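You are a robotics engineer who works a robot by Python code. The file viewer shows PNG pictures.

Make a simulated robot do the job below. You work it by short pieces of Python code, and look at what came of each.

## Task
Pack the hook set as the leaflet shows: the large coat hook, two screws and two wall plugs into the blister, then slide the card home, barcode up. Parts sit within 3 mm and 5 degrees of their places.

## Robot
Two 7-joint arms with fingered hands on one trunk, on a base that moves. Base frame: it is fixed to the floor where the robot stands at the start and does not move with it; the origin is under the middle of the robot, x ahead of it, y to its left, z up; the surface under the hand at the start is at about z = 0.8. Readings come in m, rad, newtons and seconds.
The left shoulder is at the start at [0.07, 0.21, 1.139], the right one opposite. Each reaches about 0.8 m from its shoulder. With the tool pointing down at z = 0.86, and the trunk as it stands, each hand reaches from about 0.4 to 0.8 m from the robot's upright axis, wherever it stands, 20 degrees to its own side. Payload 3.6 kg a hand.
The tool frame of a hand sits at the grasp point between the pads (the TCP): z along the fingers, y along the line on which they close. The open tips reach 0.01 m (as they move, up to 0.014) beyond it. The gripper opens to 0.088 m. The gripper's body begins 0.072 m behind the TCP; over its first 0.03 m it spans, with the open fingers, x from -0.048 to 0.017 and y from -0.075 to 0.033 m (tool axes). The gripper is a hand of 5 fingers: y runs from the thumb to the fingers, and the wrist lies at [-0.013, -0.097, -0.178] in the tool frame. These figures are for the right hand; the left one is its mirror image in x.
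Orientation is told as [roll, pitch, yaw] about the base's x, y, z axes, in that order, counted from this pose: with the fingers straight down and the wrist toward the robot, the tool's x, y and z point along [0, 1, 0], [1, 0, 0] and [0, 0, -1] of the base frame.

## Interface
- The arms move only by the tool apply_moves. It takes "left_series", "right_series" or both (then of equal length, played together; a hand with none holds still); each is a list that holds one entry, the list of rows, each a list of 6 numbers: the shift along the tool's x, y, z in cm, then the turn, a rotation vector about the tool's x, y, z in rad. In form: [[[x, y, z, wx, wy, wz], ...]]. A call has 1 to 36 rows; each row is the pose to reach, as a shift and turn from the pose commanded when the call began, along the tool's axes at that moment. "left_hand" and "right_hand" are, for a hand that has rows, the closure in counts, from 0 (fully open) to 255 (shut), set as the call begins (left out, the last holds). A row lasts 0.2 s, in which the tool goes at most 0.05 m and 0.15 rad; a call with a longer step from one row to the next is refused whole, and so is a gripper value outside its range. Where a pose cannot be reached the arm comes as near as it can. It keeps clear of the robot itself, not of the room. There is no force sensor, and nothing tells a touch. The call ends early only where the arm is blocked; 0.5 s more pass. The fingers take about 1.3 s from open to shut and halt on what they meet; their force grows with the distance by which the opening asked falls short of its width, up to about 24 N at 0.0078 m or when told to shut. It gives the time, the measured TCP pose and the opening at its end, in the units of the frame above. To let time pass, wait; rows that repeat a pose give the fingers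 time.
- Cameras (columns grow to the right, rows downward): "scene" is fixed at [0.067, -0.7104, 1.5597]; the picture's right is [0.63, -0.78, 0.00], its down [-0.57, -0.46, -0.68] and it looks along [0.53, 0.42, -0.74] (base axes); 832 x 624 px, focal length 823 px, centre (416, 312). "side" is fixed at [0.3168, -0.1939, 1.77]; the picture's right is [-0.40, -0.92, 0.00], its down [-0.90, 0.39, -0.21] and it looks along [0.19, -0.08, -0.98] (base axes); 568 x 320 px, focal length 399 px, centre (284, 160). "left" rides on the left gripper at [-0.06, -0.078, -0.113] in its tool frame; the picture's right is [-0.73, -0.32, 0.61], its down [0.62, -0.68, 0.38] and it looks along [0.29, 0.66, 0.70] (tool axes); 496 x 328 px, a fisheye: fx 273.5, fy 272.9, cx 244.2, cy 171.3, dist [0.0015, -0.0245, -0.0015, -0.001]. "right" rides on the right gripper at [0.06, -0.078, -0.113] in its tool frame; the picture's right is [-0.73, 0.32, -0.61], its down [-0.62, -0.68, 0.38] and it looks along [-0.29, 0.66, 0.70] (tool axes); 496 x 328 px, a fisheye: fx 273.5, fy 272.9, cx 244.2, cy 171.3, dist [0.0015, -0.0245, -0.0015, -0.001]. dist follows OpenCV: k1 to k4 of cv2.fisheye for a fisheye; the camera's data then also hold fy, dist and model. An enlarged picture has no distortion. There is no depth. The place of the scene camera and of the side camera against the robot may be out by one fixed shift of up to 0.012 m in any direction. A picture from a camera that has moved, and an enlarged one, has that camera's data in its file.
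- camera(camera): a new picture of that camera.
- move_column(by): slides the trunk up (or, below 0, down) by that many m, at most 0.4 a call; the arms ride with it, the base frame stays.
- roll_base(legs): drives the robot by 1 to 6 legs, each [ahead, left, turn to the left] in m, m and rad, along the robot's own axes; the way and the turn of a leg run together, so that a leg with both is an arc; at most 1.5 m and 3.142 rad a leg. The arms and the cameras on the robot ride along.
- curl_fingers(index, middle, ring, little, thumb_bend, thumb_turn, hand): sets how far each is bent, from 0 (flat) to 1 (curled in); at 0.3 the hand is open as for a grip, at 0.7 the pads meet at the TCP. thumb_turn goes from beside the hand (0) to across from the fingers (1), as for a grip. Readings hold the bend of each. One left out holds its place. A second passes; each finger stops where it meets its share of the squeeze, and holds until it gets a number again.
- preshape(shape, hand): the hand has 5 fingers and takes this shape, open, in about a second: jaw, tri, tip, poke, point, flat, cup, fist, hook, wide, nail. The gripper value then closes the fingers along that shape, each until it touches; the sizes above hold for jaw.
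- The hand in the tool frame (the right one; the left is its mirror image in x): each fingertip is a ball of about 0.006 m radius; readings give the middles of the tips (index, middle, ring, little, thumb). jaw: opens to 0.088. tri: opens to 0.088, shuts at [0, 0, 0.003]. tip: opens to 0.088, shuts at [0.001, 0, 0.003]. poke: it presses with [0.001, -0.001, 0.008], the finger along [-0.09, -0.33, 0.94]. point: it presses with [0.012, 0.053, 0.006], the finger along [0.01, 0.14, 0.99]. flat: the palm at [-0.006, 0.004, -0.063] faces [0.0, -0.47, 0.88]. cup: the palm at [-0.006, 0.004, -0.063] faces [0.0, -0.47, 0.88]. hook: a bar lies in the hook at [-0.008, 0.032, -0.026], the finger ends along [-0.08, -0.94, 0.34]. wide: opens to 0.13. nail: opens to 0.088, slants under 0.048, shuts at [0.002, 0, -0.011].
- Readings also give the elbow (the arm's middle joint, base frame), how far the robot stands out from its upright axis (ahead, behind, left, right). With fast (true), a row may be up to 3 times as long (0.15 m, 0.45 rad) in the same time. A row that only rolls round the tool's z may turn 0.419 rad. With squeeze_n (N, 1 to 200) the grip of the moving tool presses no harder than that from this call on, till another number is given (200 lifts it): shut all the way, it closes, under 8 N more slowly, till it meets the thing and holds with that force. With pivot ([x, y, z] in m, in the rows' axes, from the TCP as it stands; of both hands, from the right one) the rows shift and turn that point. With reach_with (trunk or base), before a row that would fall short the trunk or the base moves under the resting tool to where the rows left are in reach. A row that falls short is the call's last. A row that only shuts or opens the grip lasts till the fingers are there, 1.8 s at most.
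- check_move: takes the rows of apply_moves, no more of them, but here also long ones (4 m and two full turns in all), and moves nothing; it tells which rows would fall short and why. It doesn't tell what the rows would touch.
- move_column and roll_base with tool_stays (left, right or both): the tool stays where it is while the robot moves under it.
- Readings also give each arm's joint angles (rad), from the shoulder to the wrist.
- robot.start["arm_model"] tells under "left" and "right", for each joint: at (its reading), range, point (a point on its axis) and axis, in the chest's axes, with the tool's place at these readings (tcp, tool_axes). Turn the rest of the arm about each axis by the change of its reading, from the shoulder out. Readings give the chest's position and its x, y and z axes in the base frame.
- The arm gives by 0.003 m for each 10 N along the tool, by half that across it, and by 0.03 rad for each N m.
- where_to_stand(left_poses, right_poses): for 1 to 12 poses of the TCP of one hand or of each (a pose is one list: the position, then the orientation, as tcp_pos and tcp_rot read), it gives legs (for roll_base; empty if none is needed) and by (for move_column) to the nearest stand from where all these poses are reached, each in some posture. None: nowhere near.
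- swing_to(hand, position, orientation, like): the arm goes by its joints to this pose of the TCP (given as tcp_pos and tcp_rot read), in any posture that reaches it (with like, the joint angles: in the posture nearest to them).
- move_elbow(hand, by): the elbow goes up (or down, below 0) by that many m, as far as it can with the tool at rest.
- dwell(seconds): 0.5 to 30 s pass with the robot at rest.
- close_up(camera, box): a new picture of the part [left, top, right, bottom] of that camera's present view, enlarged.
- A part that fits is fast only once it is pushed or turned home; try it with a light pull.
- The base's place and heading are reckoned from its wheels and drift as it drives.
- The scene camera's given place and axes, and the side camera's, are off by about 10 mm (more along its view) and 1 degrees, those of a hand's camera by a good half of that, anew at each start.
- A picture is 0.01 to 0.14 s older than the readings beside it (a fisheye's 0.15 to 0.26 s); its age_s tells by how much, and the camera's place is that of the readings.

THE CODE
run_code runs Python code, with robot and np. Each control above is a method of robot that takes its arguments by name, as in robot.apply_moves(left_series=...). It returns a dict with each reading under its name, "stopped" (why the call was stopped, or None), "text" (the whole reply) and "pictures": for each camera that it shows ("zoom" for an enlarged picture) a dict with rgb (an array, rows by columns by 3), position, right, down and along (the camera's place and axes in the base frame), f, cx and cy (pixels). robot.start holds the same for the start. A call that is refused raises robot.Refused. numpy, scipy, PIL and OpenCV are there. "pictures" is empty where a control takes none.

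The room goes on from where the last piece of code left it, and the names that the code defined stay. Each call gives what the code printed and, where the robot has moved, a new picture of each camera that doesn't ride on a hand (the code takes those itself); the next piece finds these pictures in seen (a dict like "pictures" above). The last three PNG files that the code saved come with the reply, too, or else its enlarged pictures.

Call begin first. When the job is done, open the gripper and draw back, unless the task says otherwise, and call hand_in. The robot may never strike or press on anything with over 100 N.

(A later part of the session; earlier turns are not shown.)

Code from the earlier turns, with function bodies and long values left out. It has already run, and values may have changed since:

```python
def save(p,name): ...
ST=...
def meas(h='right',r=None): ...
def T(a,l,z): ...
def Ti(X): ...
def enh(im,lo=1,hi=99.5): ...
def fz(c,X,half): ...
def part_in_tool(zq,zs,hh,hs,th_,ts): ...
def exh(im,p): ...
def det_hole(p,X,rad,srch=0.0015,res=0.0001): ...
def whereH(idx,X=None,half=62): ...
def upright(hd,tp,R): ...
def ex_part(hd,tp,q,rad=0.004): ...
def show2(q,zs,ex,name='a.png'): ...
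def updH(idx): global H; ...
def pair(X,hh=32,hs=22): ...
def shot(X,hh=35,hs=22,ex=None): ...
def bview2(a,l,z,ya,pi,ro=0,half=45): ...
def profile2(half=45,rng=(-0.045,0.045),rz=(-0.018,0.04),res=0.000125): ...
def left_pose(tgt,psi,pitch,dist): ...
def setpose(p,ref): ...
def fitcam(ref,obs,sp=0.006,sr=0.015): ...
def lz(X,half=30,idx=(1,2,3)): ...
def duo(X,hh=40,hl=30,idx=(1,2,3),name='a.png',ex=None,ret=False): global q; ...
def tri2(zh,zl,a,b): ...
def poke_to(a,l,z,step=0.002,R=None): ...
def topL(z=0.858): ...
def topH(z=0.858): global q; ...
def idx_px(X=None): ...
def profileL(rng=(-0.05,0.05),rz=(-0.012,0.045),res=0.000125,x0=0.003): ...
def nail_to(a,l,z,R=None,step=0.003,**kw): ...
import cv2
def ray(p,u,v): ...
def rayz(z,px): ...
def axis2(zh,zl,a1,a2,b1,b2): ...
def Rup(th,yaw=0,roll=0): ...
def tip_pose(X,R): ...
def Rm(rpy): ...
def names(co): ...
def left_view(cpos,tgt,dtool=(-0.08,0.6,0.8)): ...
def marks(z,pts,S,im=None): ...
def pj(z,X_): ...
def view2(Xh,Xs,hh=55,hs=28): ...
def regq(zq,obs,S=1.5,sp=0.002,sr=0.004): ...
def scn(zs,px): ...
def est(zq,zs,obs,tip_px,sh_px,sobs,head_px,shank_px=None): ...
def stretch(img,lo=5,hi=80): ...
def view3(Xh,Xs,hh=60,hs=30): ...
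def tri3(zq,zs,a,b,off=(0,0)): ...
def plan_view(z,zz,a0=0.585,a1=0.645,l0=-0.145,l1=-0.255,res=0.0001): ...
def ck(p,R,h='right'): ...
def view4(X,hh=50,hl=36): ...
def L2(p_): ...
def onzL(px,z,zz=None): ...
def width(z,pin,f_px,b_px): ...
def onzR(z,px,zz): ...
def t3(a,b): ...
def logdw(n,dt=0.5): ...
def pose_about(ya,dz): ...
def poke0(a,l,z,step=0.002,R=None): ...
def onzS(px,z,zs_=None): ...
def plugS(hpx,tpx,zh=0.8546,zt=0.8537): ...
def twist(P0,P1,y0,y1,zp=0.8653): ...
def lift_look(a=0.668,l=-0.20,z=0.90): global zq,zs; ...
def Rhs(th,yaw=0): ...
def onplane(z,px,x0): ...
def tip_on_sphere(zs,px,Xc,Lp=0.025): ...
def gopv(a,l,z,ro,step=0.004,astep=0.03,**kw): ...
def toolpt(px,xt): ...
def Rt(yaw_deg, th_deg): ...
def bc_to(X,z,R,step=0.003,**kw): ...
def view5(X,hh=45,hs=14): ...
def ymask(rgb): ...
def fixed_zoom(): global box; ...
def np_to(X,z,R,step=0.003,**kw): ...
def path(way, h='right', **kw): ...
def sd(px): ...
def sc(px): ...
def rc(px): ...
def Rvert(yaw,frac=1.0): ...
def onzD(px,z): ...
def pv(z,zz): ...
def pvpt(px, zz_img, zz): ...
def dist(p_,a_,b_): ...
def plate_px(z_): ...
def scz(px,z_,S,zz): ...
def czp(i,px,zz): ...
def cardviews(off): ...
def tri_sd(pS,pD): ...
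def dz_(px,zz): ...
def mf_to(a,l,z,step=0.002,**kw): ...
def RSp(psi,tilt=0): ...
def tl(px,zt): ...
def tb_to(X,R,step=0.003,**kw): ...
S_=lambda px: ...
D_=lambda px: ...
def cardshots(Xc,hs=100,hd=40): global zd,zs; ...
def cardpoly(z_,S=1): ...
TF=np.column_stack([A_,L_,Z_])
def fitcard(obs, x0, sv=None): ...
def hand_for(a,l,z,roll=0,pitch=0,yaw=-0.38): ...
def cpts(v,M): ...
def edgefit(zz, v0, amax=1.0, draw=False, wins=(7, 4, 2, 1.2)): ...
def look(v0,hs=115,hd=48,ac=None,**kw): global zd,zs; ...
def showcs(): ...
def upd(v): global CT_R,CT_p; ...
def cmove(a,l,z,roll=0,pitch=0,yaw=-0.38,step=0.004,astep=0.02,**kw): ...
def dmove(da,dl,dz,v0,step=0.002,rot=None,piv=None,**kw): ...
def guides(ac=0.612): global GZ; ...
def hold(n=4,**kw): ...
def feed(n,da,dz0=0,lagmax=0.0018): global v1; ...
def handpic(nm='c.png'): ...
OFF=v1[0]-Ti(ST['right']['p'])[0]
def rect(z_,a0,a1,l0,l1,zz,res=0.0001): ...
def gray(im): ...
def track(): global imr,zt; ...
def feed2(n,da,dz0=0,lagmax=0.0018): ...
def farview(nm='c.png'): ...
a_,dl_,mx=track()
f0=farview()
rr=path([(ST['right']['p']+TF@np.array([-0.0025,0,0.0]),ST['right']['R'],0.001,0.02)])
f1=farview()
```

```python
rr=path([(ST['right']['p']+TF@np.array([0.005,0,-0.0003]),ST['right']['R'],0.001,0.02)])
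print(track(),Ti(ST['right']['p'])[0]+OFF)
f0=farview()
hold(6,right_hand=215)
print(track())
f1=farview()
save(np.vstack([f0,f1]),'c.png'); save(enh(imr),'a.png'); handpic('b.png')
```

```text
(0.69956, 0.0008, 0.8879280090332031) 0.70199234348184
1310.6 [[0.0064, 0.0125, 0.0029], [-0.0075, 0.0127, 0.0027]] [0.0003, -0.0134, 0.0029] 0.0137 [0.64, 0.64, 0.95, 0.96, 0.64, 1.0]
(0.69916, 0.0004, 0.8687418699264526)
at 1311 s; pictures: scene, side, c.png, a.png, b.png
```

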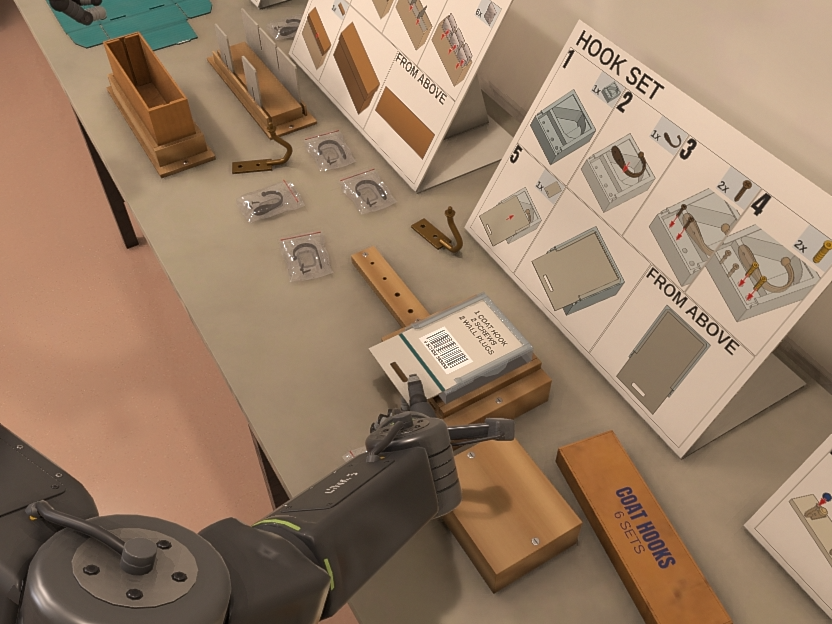

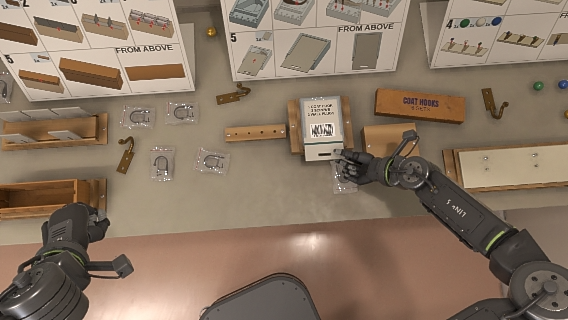

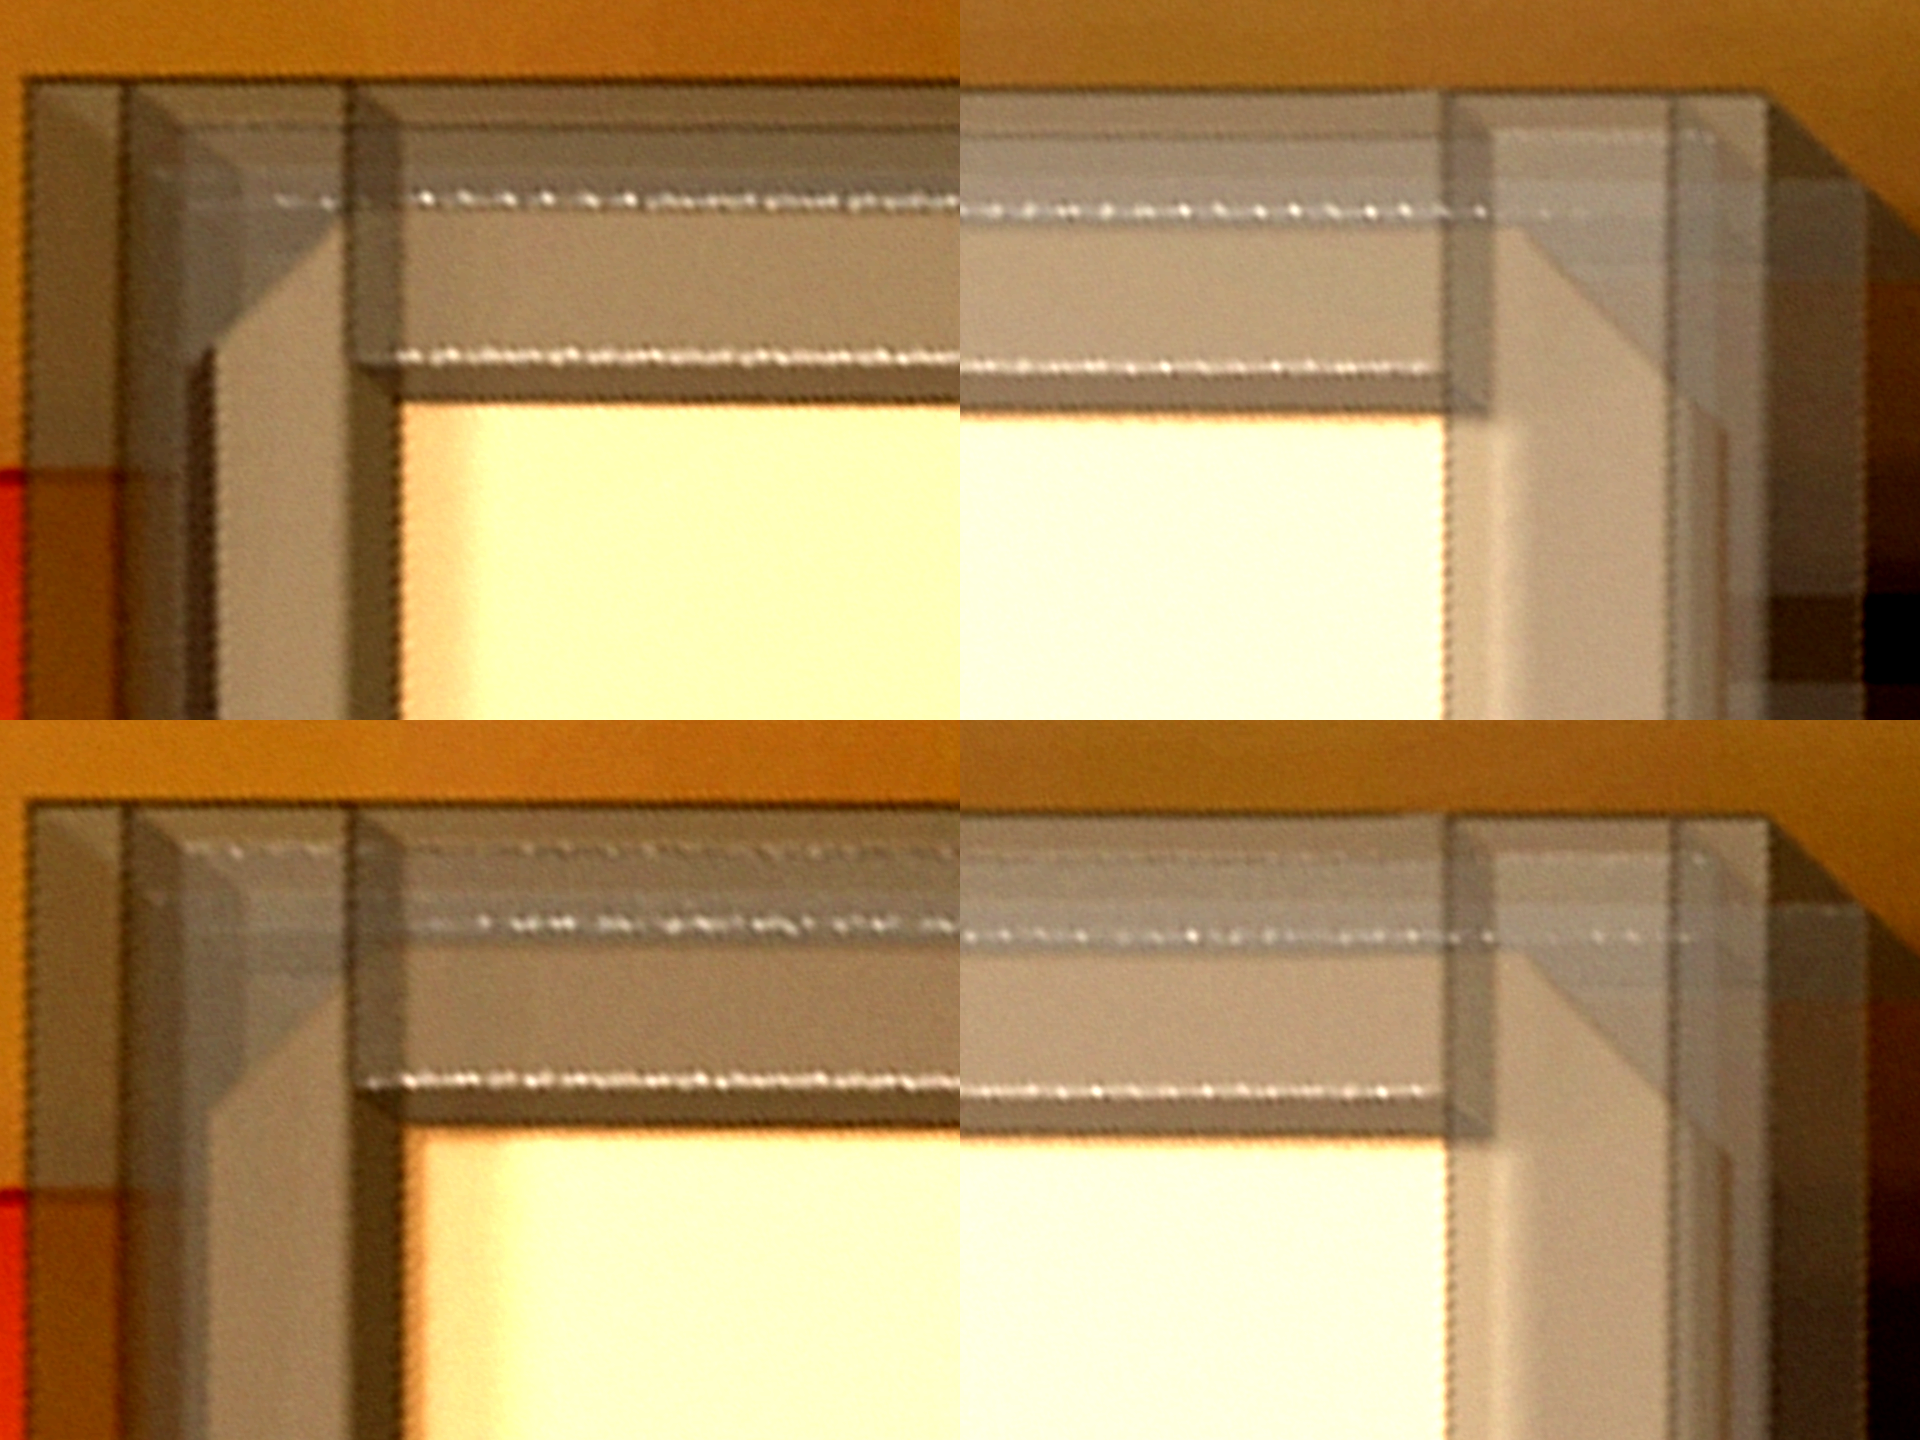

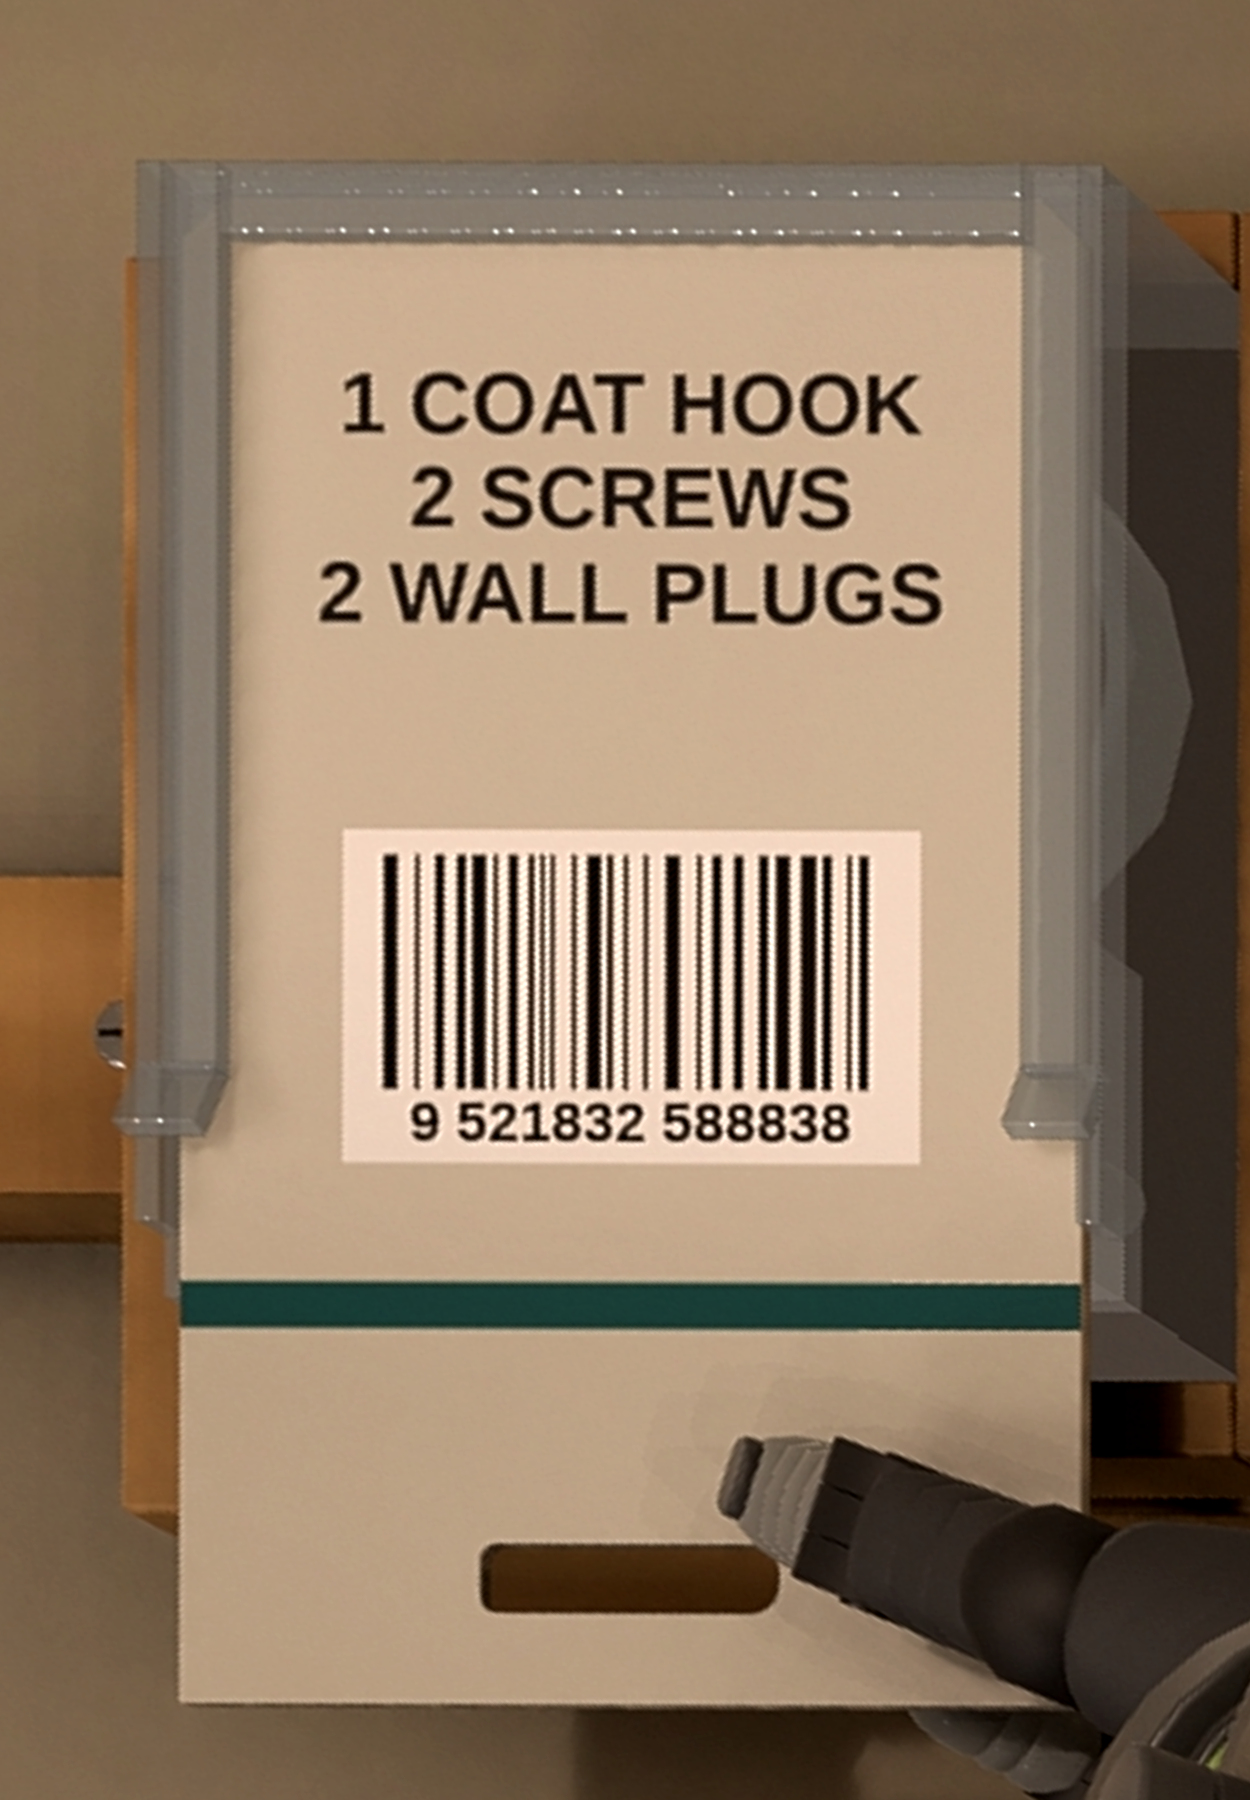

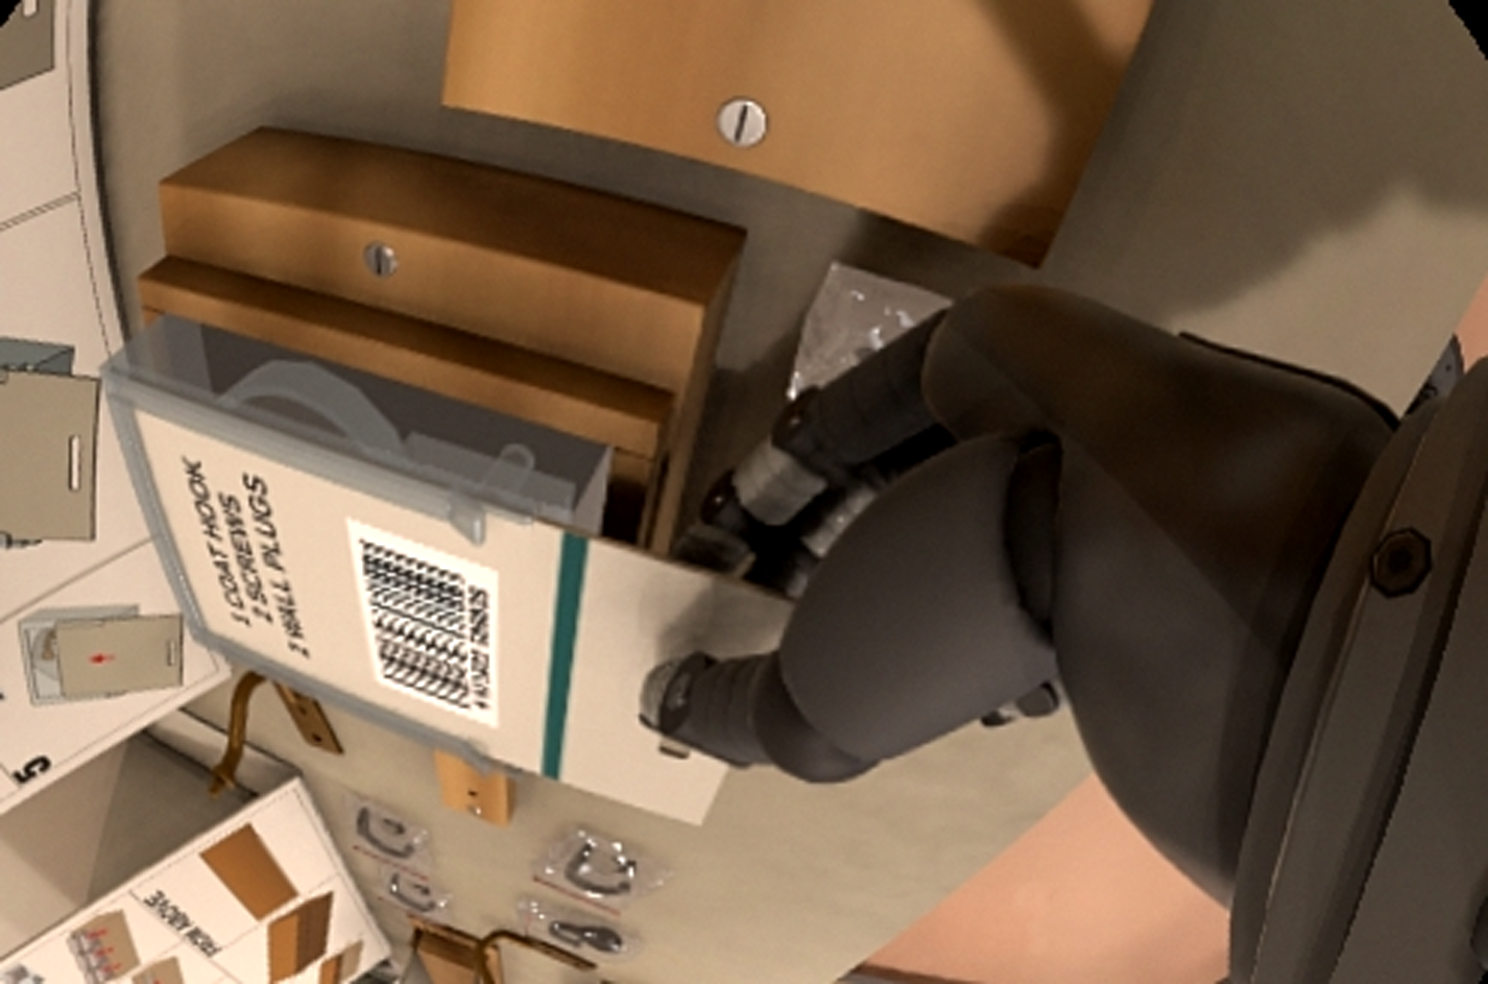

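```python
pc,Rc=ST['right']['p'].copy(),ST['right']['R'].copy()
rr=path([(pc+TF@np.array([-0.03,0,0.0008]),Rc,0.004,0.02),(pc+TF@np.array([-0.07,-0.005,0.003]),Rc,0.008,0.02)])
print(track())
pU=T(0.46,-0.26,0.96)
print(ck(pU,Rc))
rr=path([(pU,Rc,0.015,0.02)])
print(track()); print(rr['right_joint angles'])
save(enh(imr),'a.png'); handpic('b.png')
```

```text
(0.69916, 0.0004, 0.8686516880989075)
ok
(0.69916, 0.0004, 0.8686609864234924)
[0.515, 2.171, -1.22, 2.161, -0.133, 0.531, -1.742]
at 1317 s; pictures: scene, side, a.png, b.png
```

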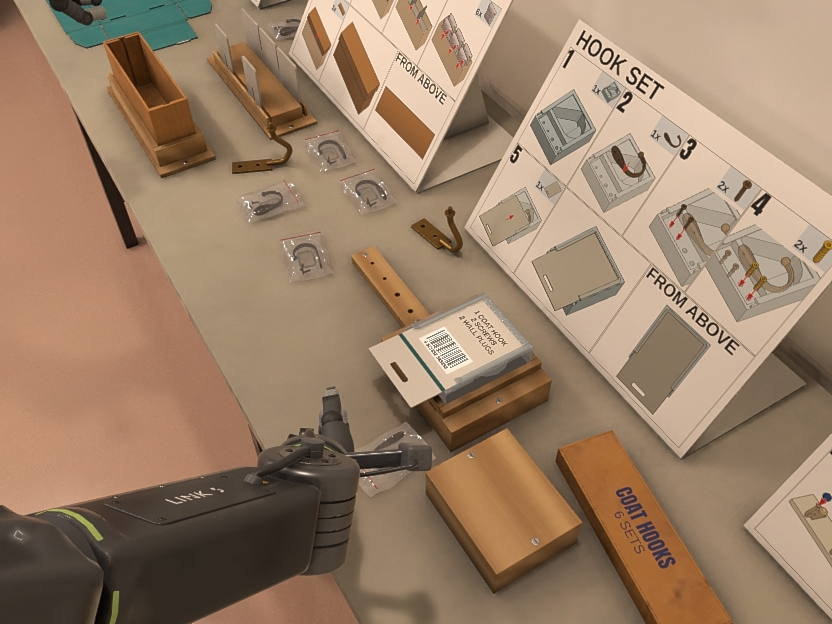

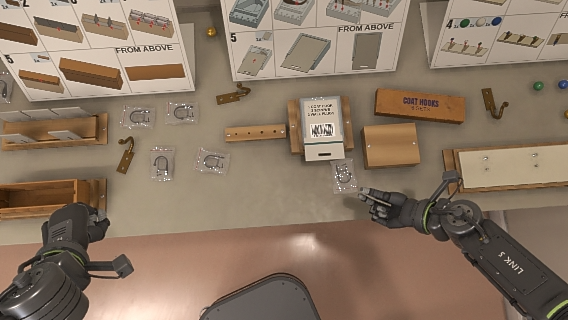

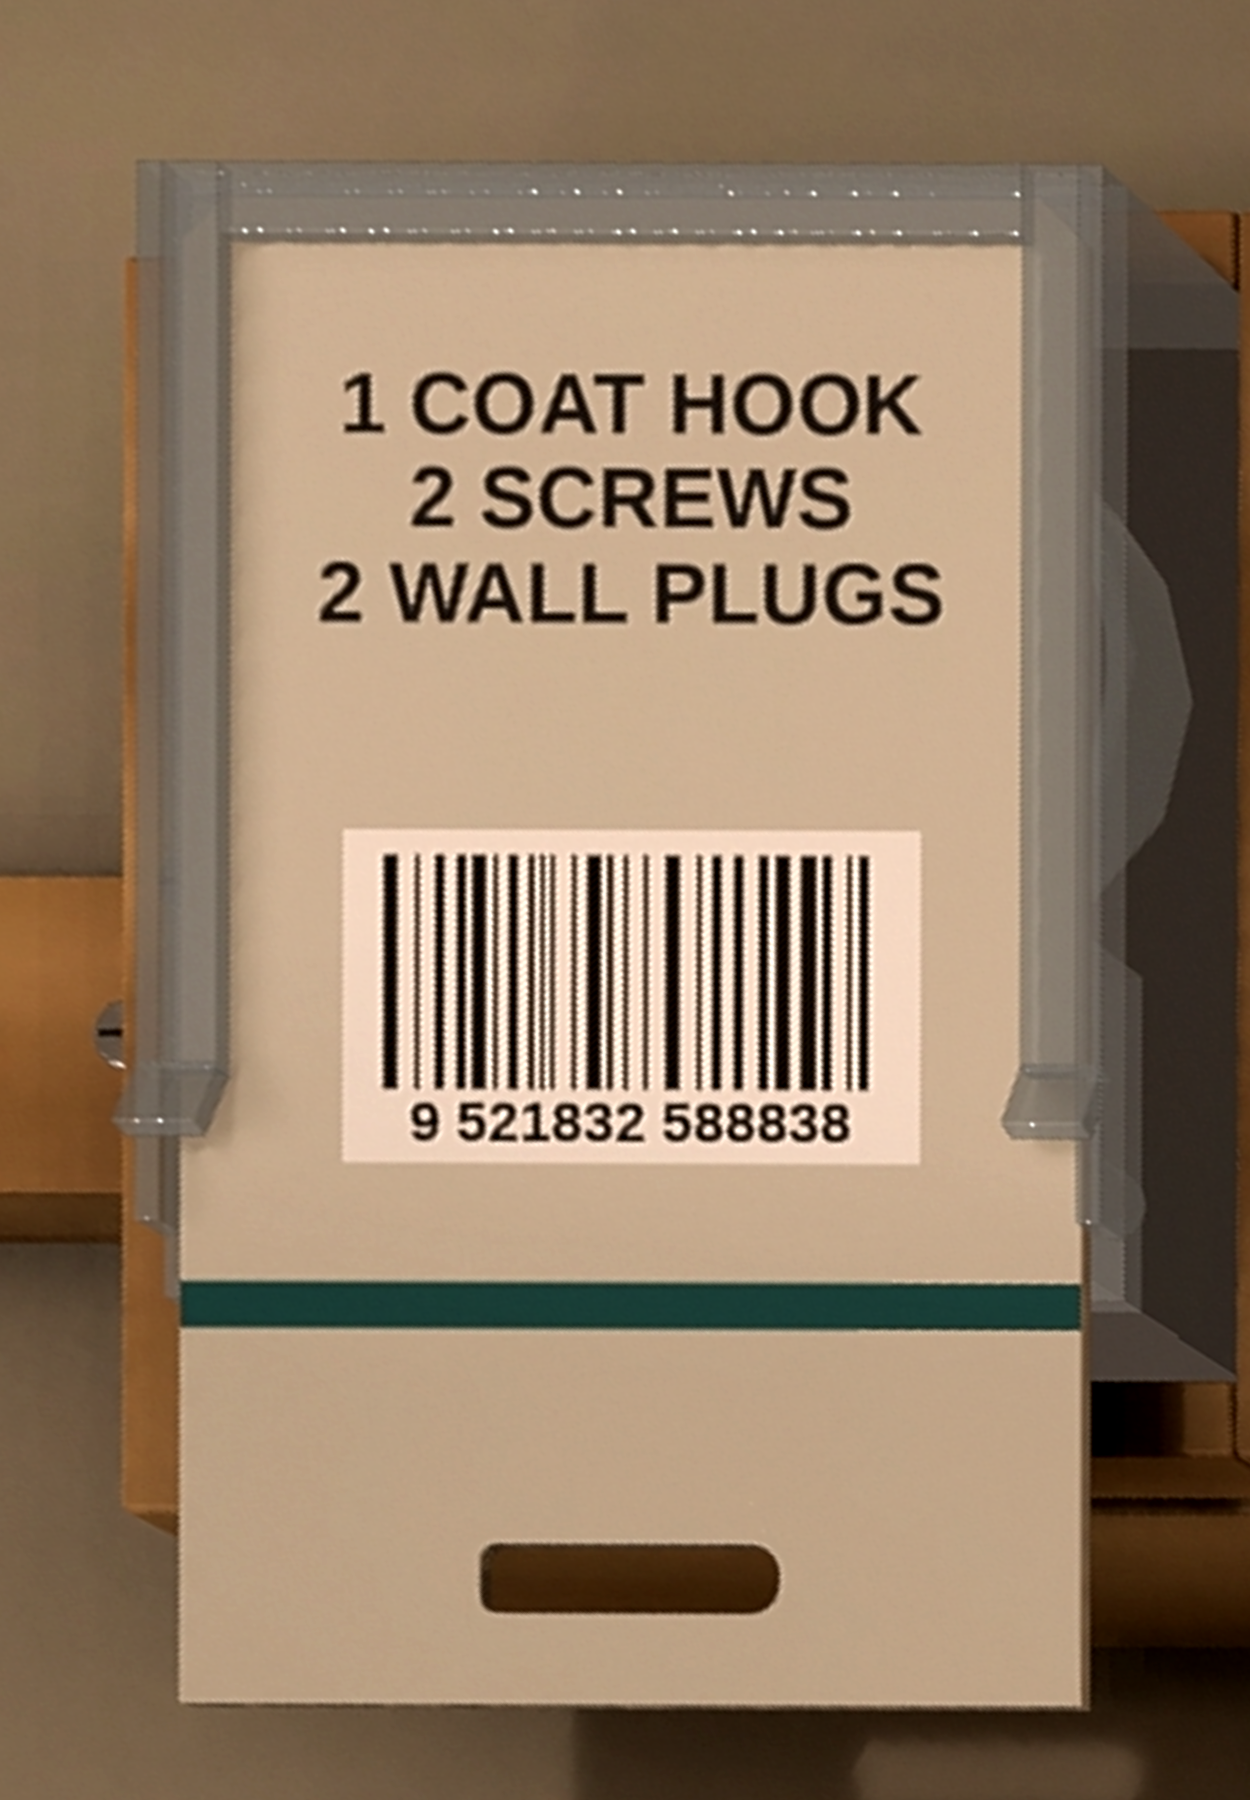

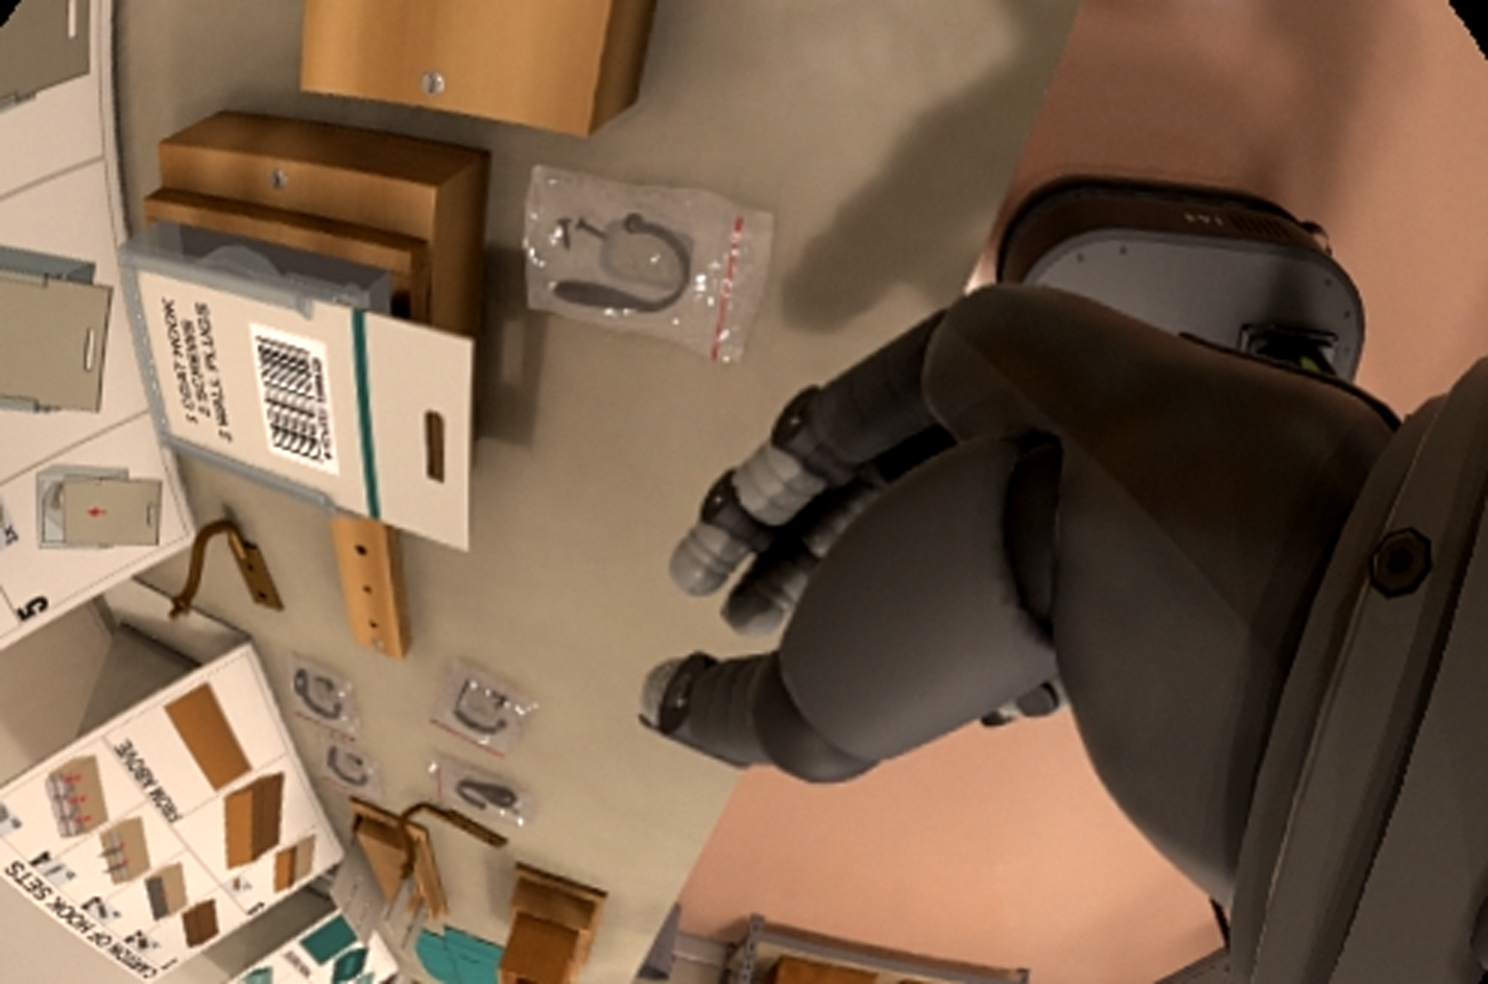

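```python
pU=T(0.43,-0.30,1.02)
print(ck(pU,Rc))
rr=path([(pU,Rc,0.015,0.02)])
hold(6,right_hand=0,squeeze_n=200)
rl=robot.preshape(shape='jaw',hand='left')
rr=robot.dwell(seconds=3)
print({k_:rr[k_] for k_ in['left_tcp_pos','right_tcp_pos','left_finger_gap','right_finger_gap']})
print(track())
s0=robot.start['pictures']['scene']['rgb']; s1=robot.camera(camera='scene')['pictures']['scene']['rgb']
d0=robot.start['pictures']['side']['rgb']; d1=robot.camera(camera='side')['pictures']['side']['rgb']
save(np.hstack([s0,s1]),'a.png')
save(cv2.resize(np.vstack([d0,d1]),None,fx=2,fy=2,interpolation=cv2.INTER_CUBIC),'b.png')
z1=robot.close_up(camera='side',box=[222,0,402,101])['pictures']['zoom']['rgb']
z2=robot.close_up(camera='side',box=[250,85,400,170])['pictures']['zoom']['rgb']
save(cv2.resize(np.vstack([z1,z2]),None,fx=2.5,fy=2.5,interpolation=cv2.INTER_CUBIC),'c.png')
```

```text
ok
1324.6 [[0.0069, 0.0478, 0.0032], [-0.0069, 0.0506, 0.0027]] [0.0007, -0.0498, 0.0008] 0.0817 [0.31, 0.3, 0.95, 0.96, 0.35, 0.97]
{'left_tcp_pos': [0.4664, 0.0534, 1.1141], 'right_tcp_pos': [0.3018, -0.4277, 1.02], 'left_finger_gap': 0.0856, 'right_finger_gap': 0.0817}
(0.69916, 0.0004, 0.868716835975647)
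at 1330 s; pictures: scene, side, a.png, b.png, c.png
```

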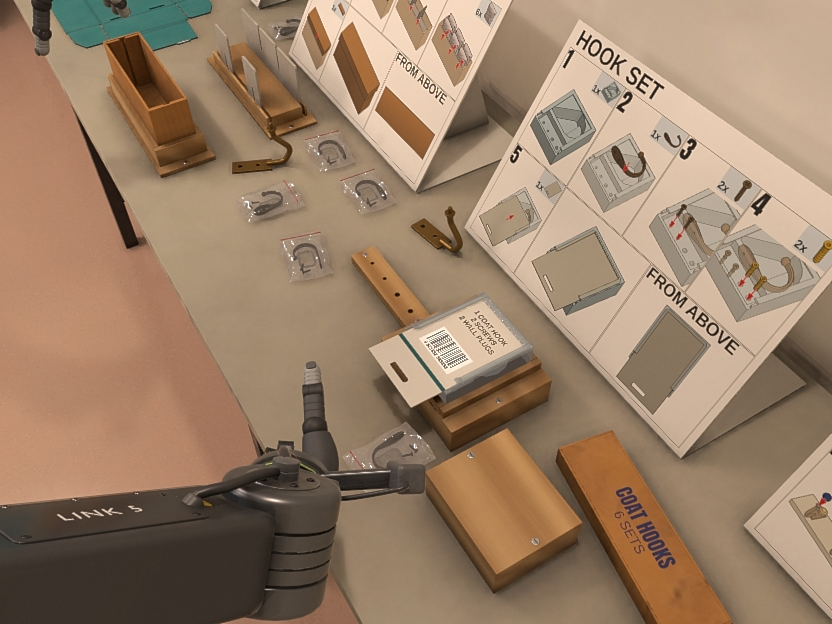

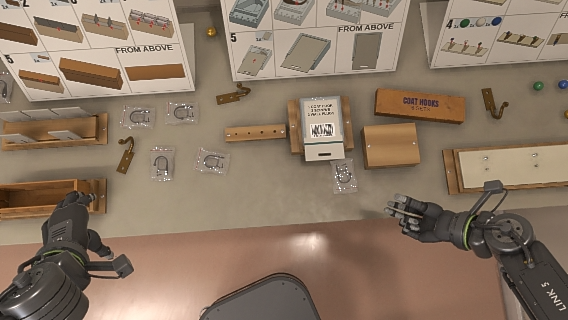

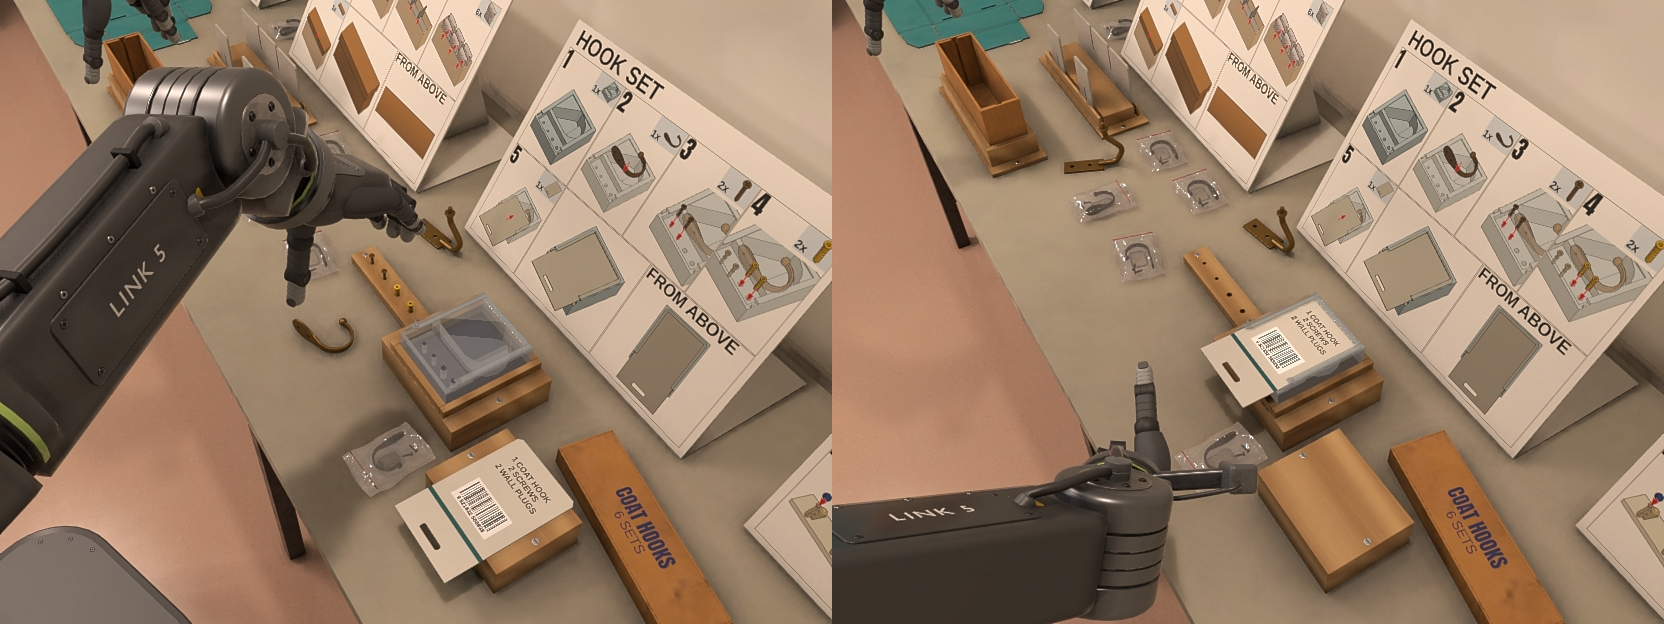

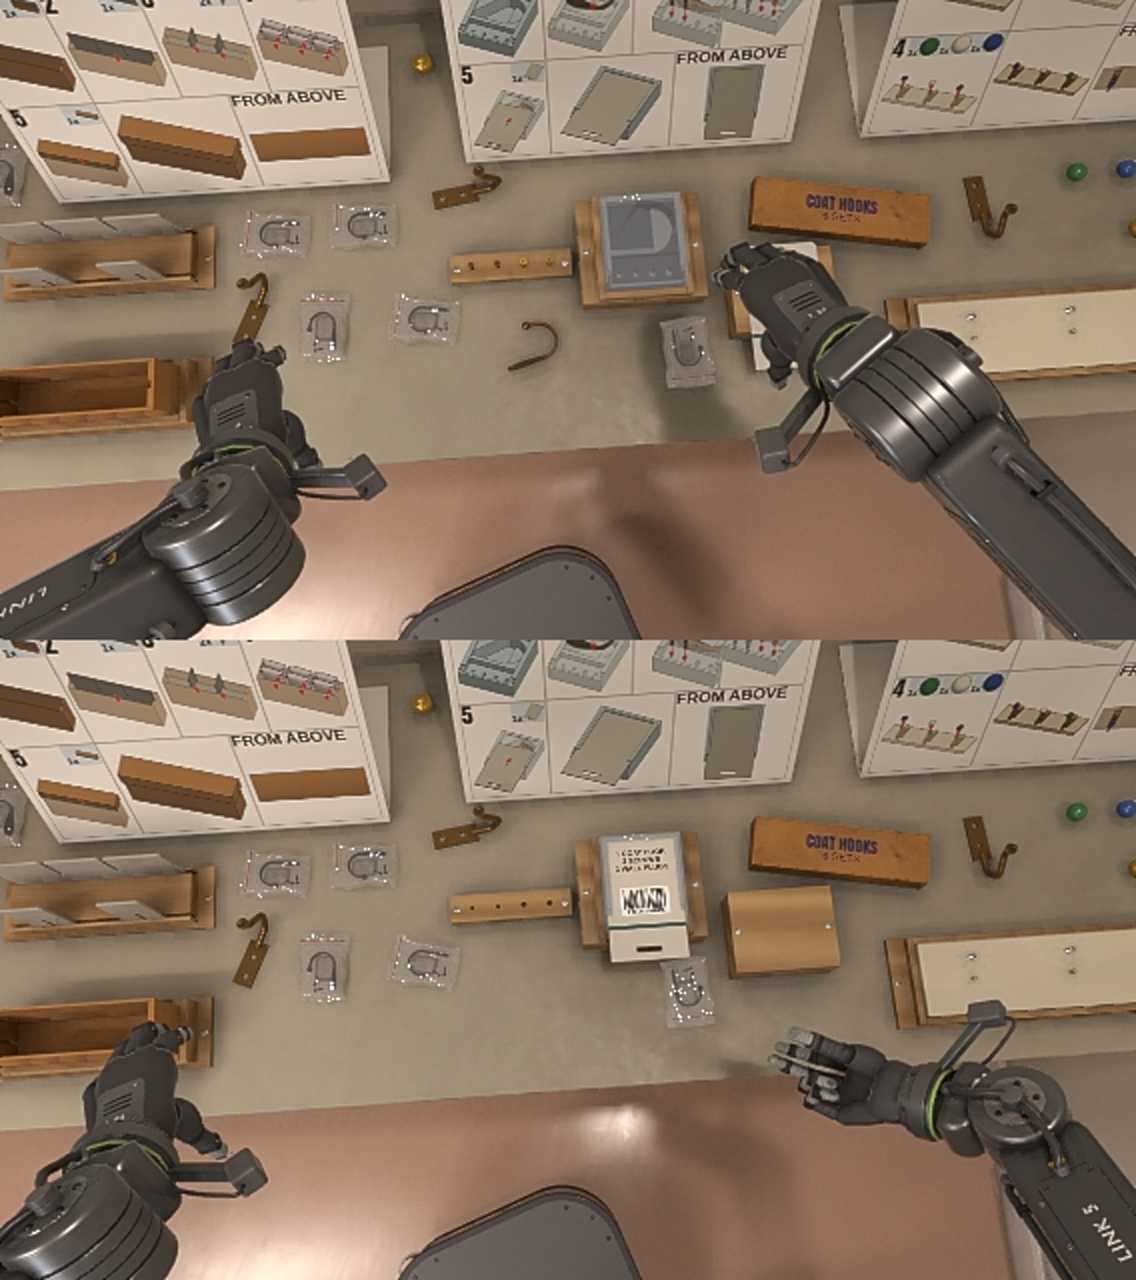

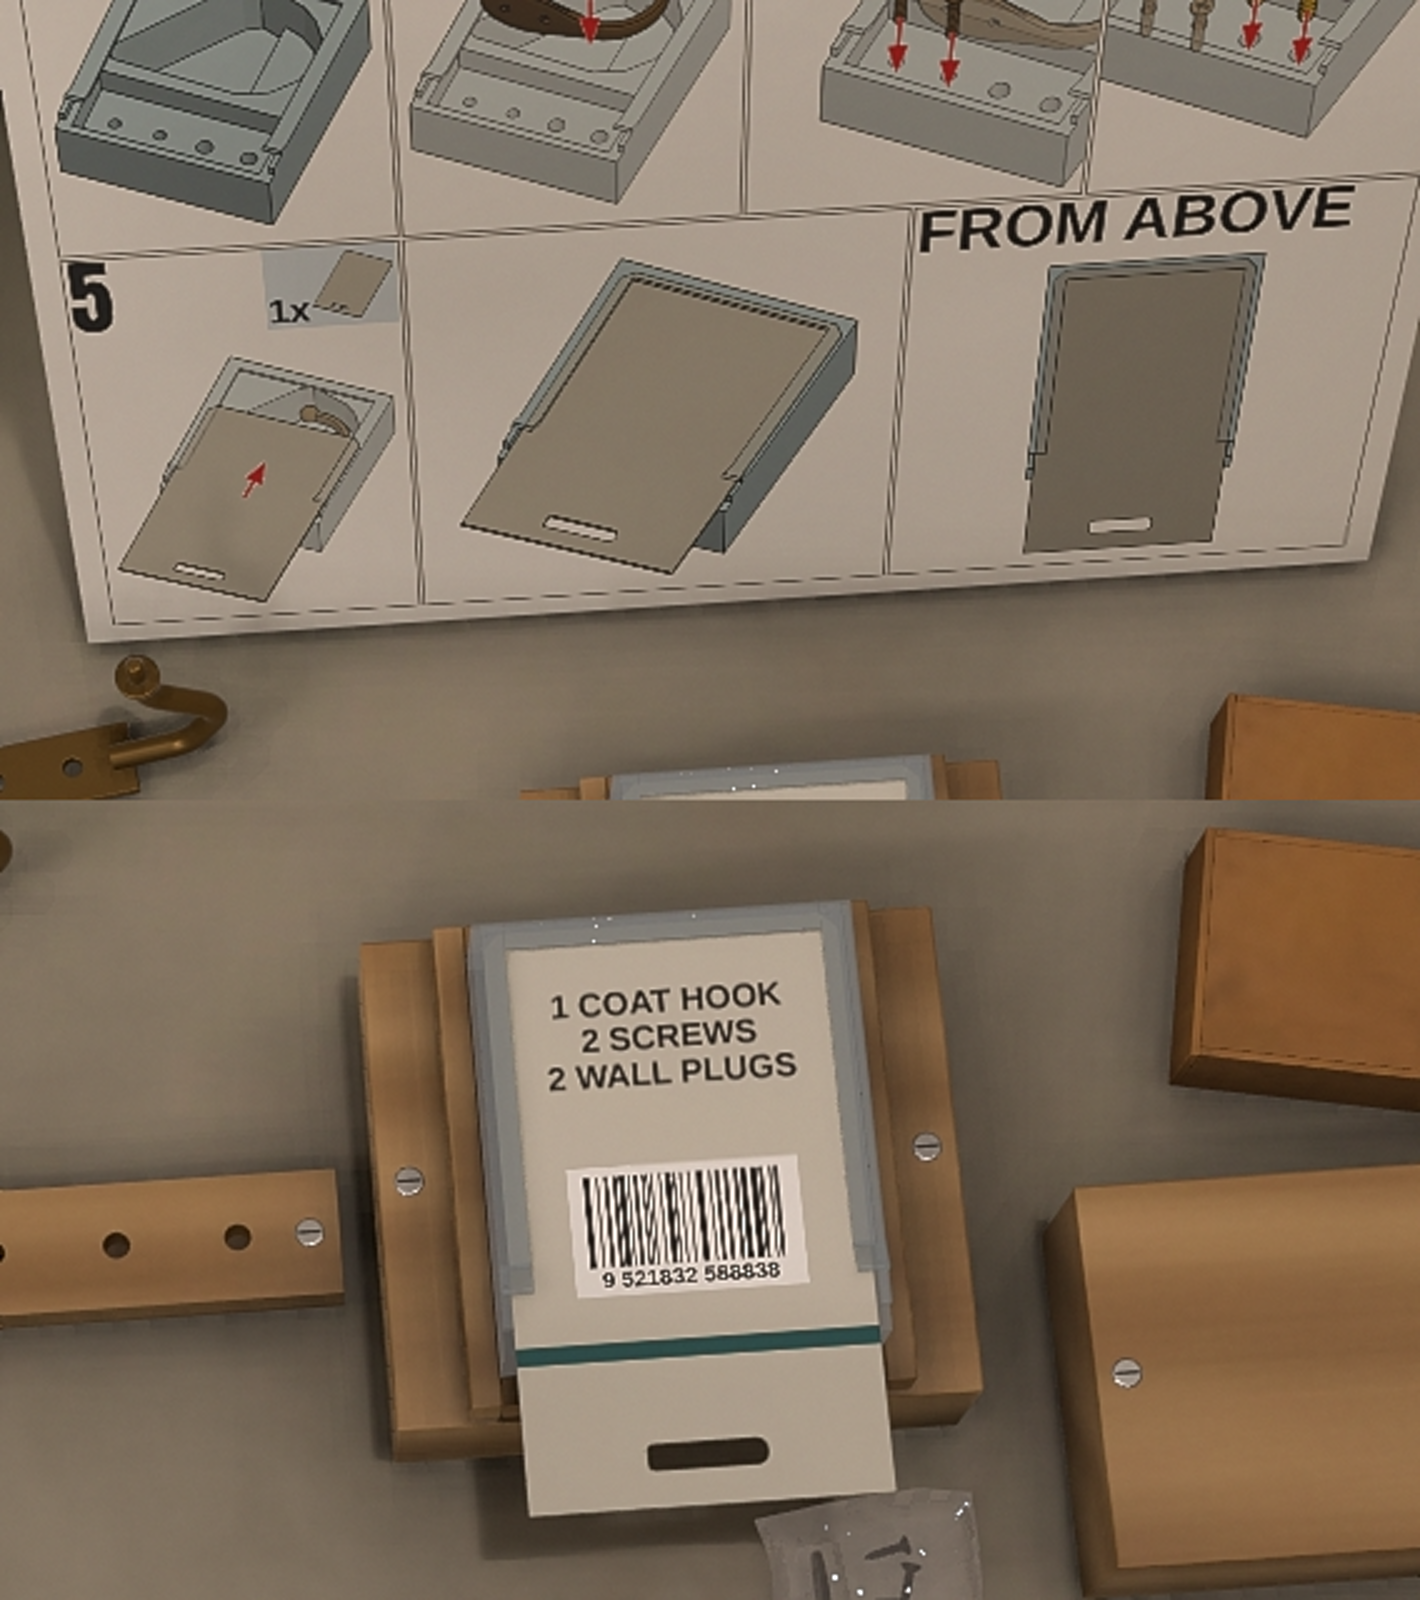

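Request:
hand_in()

```text
Handed in.
```

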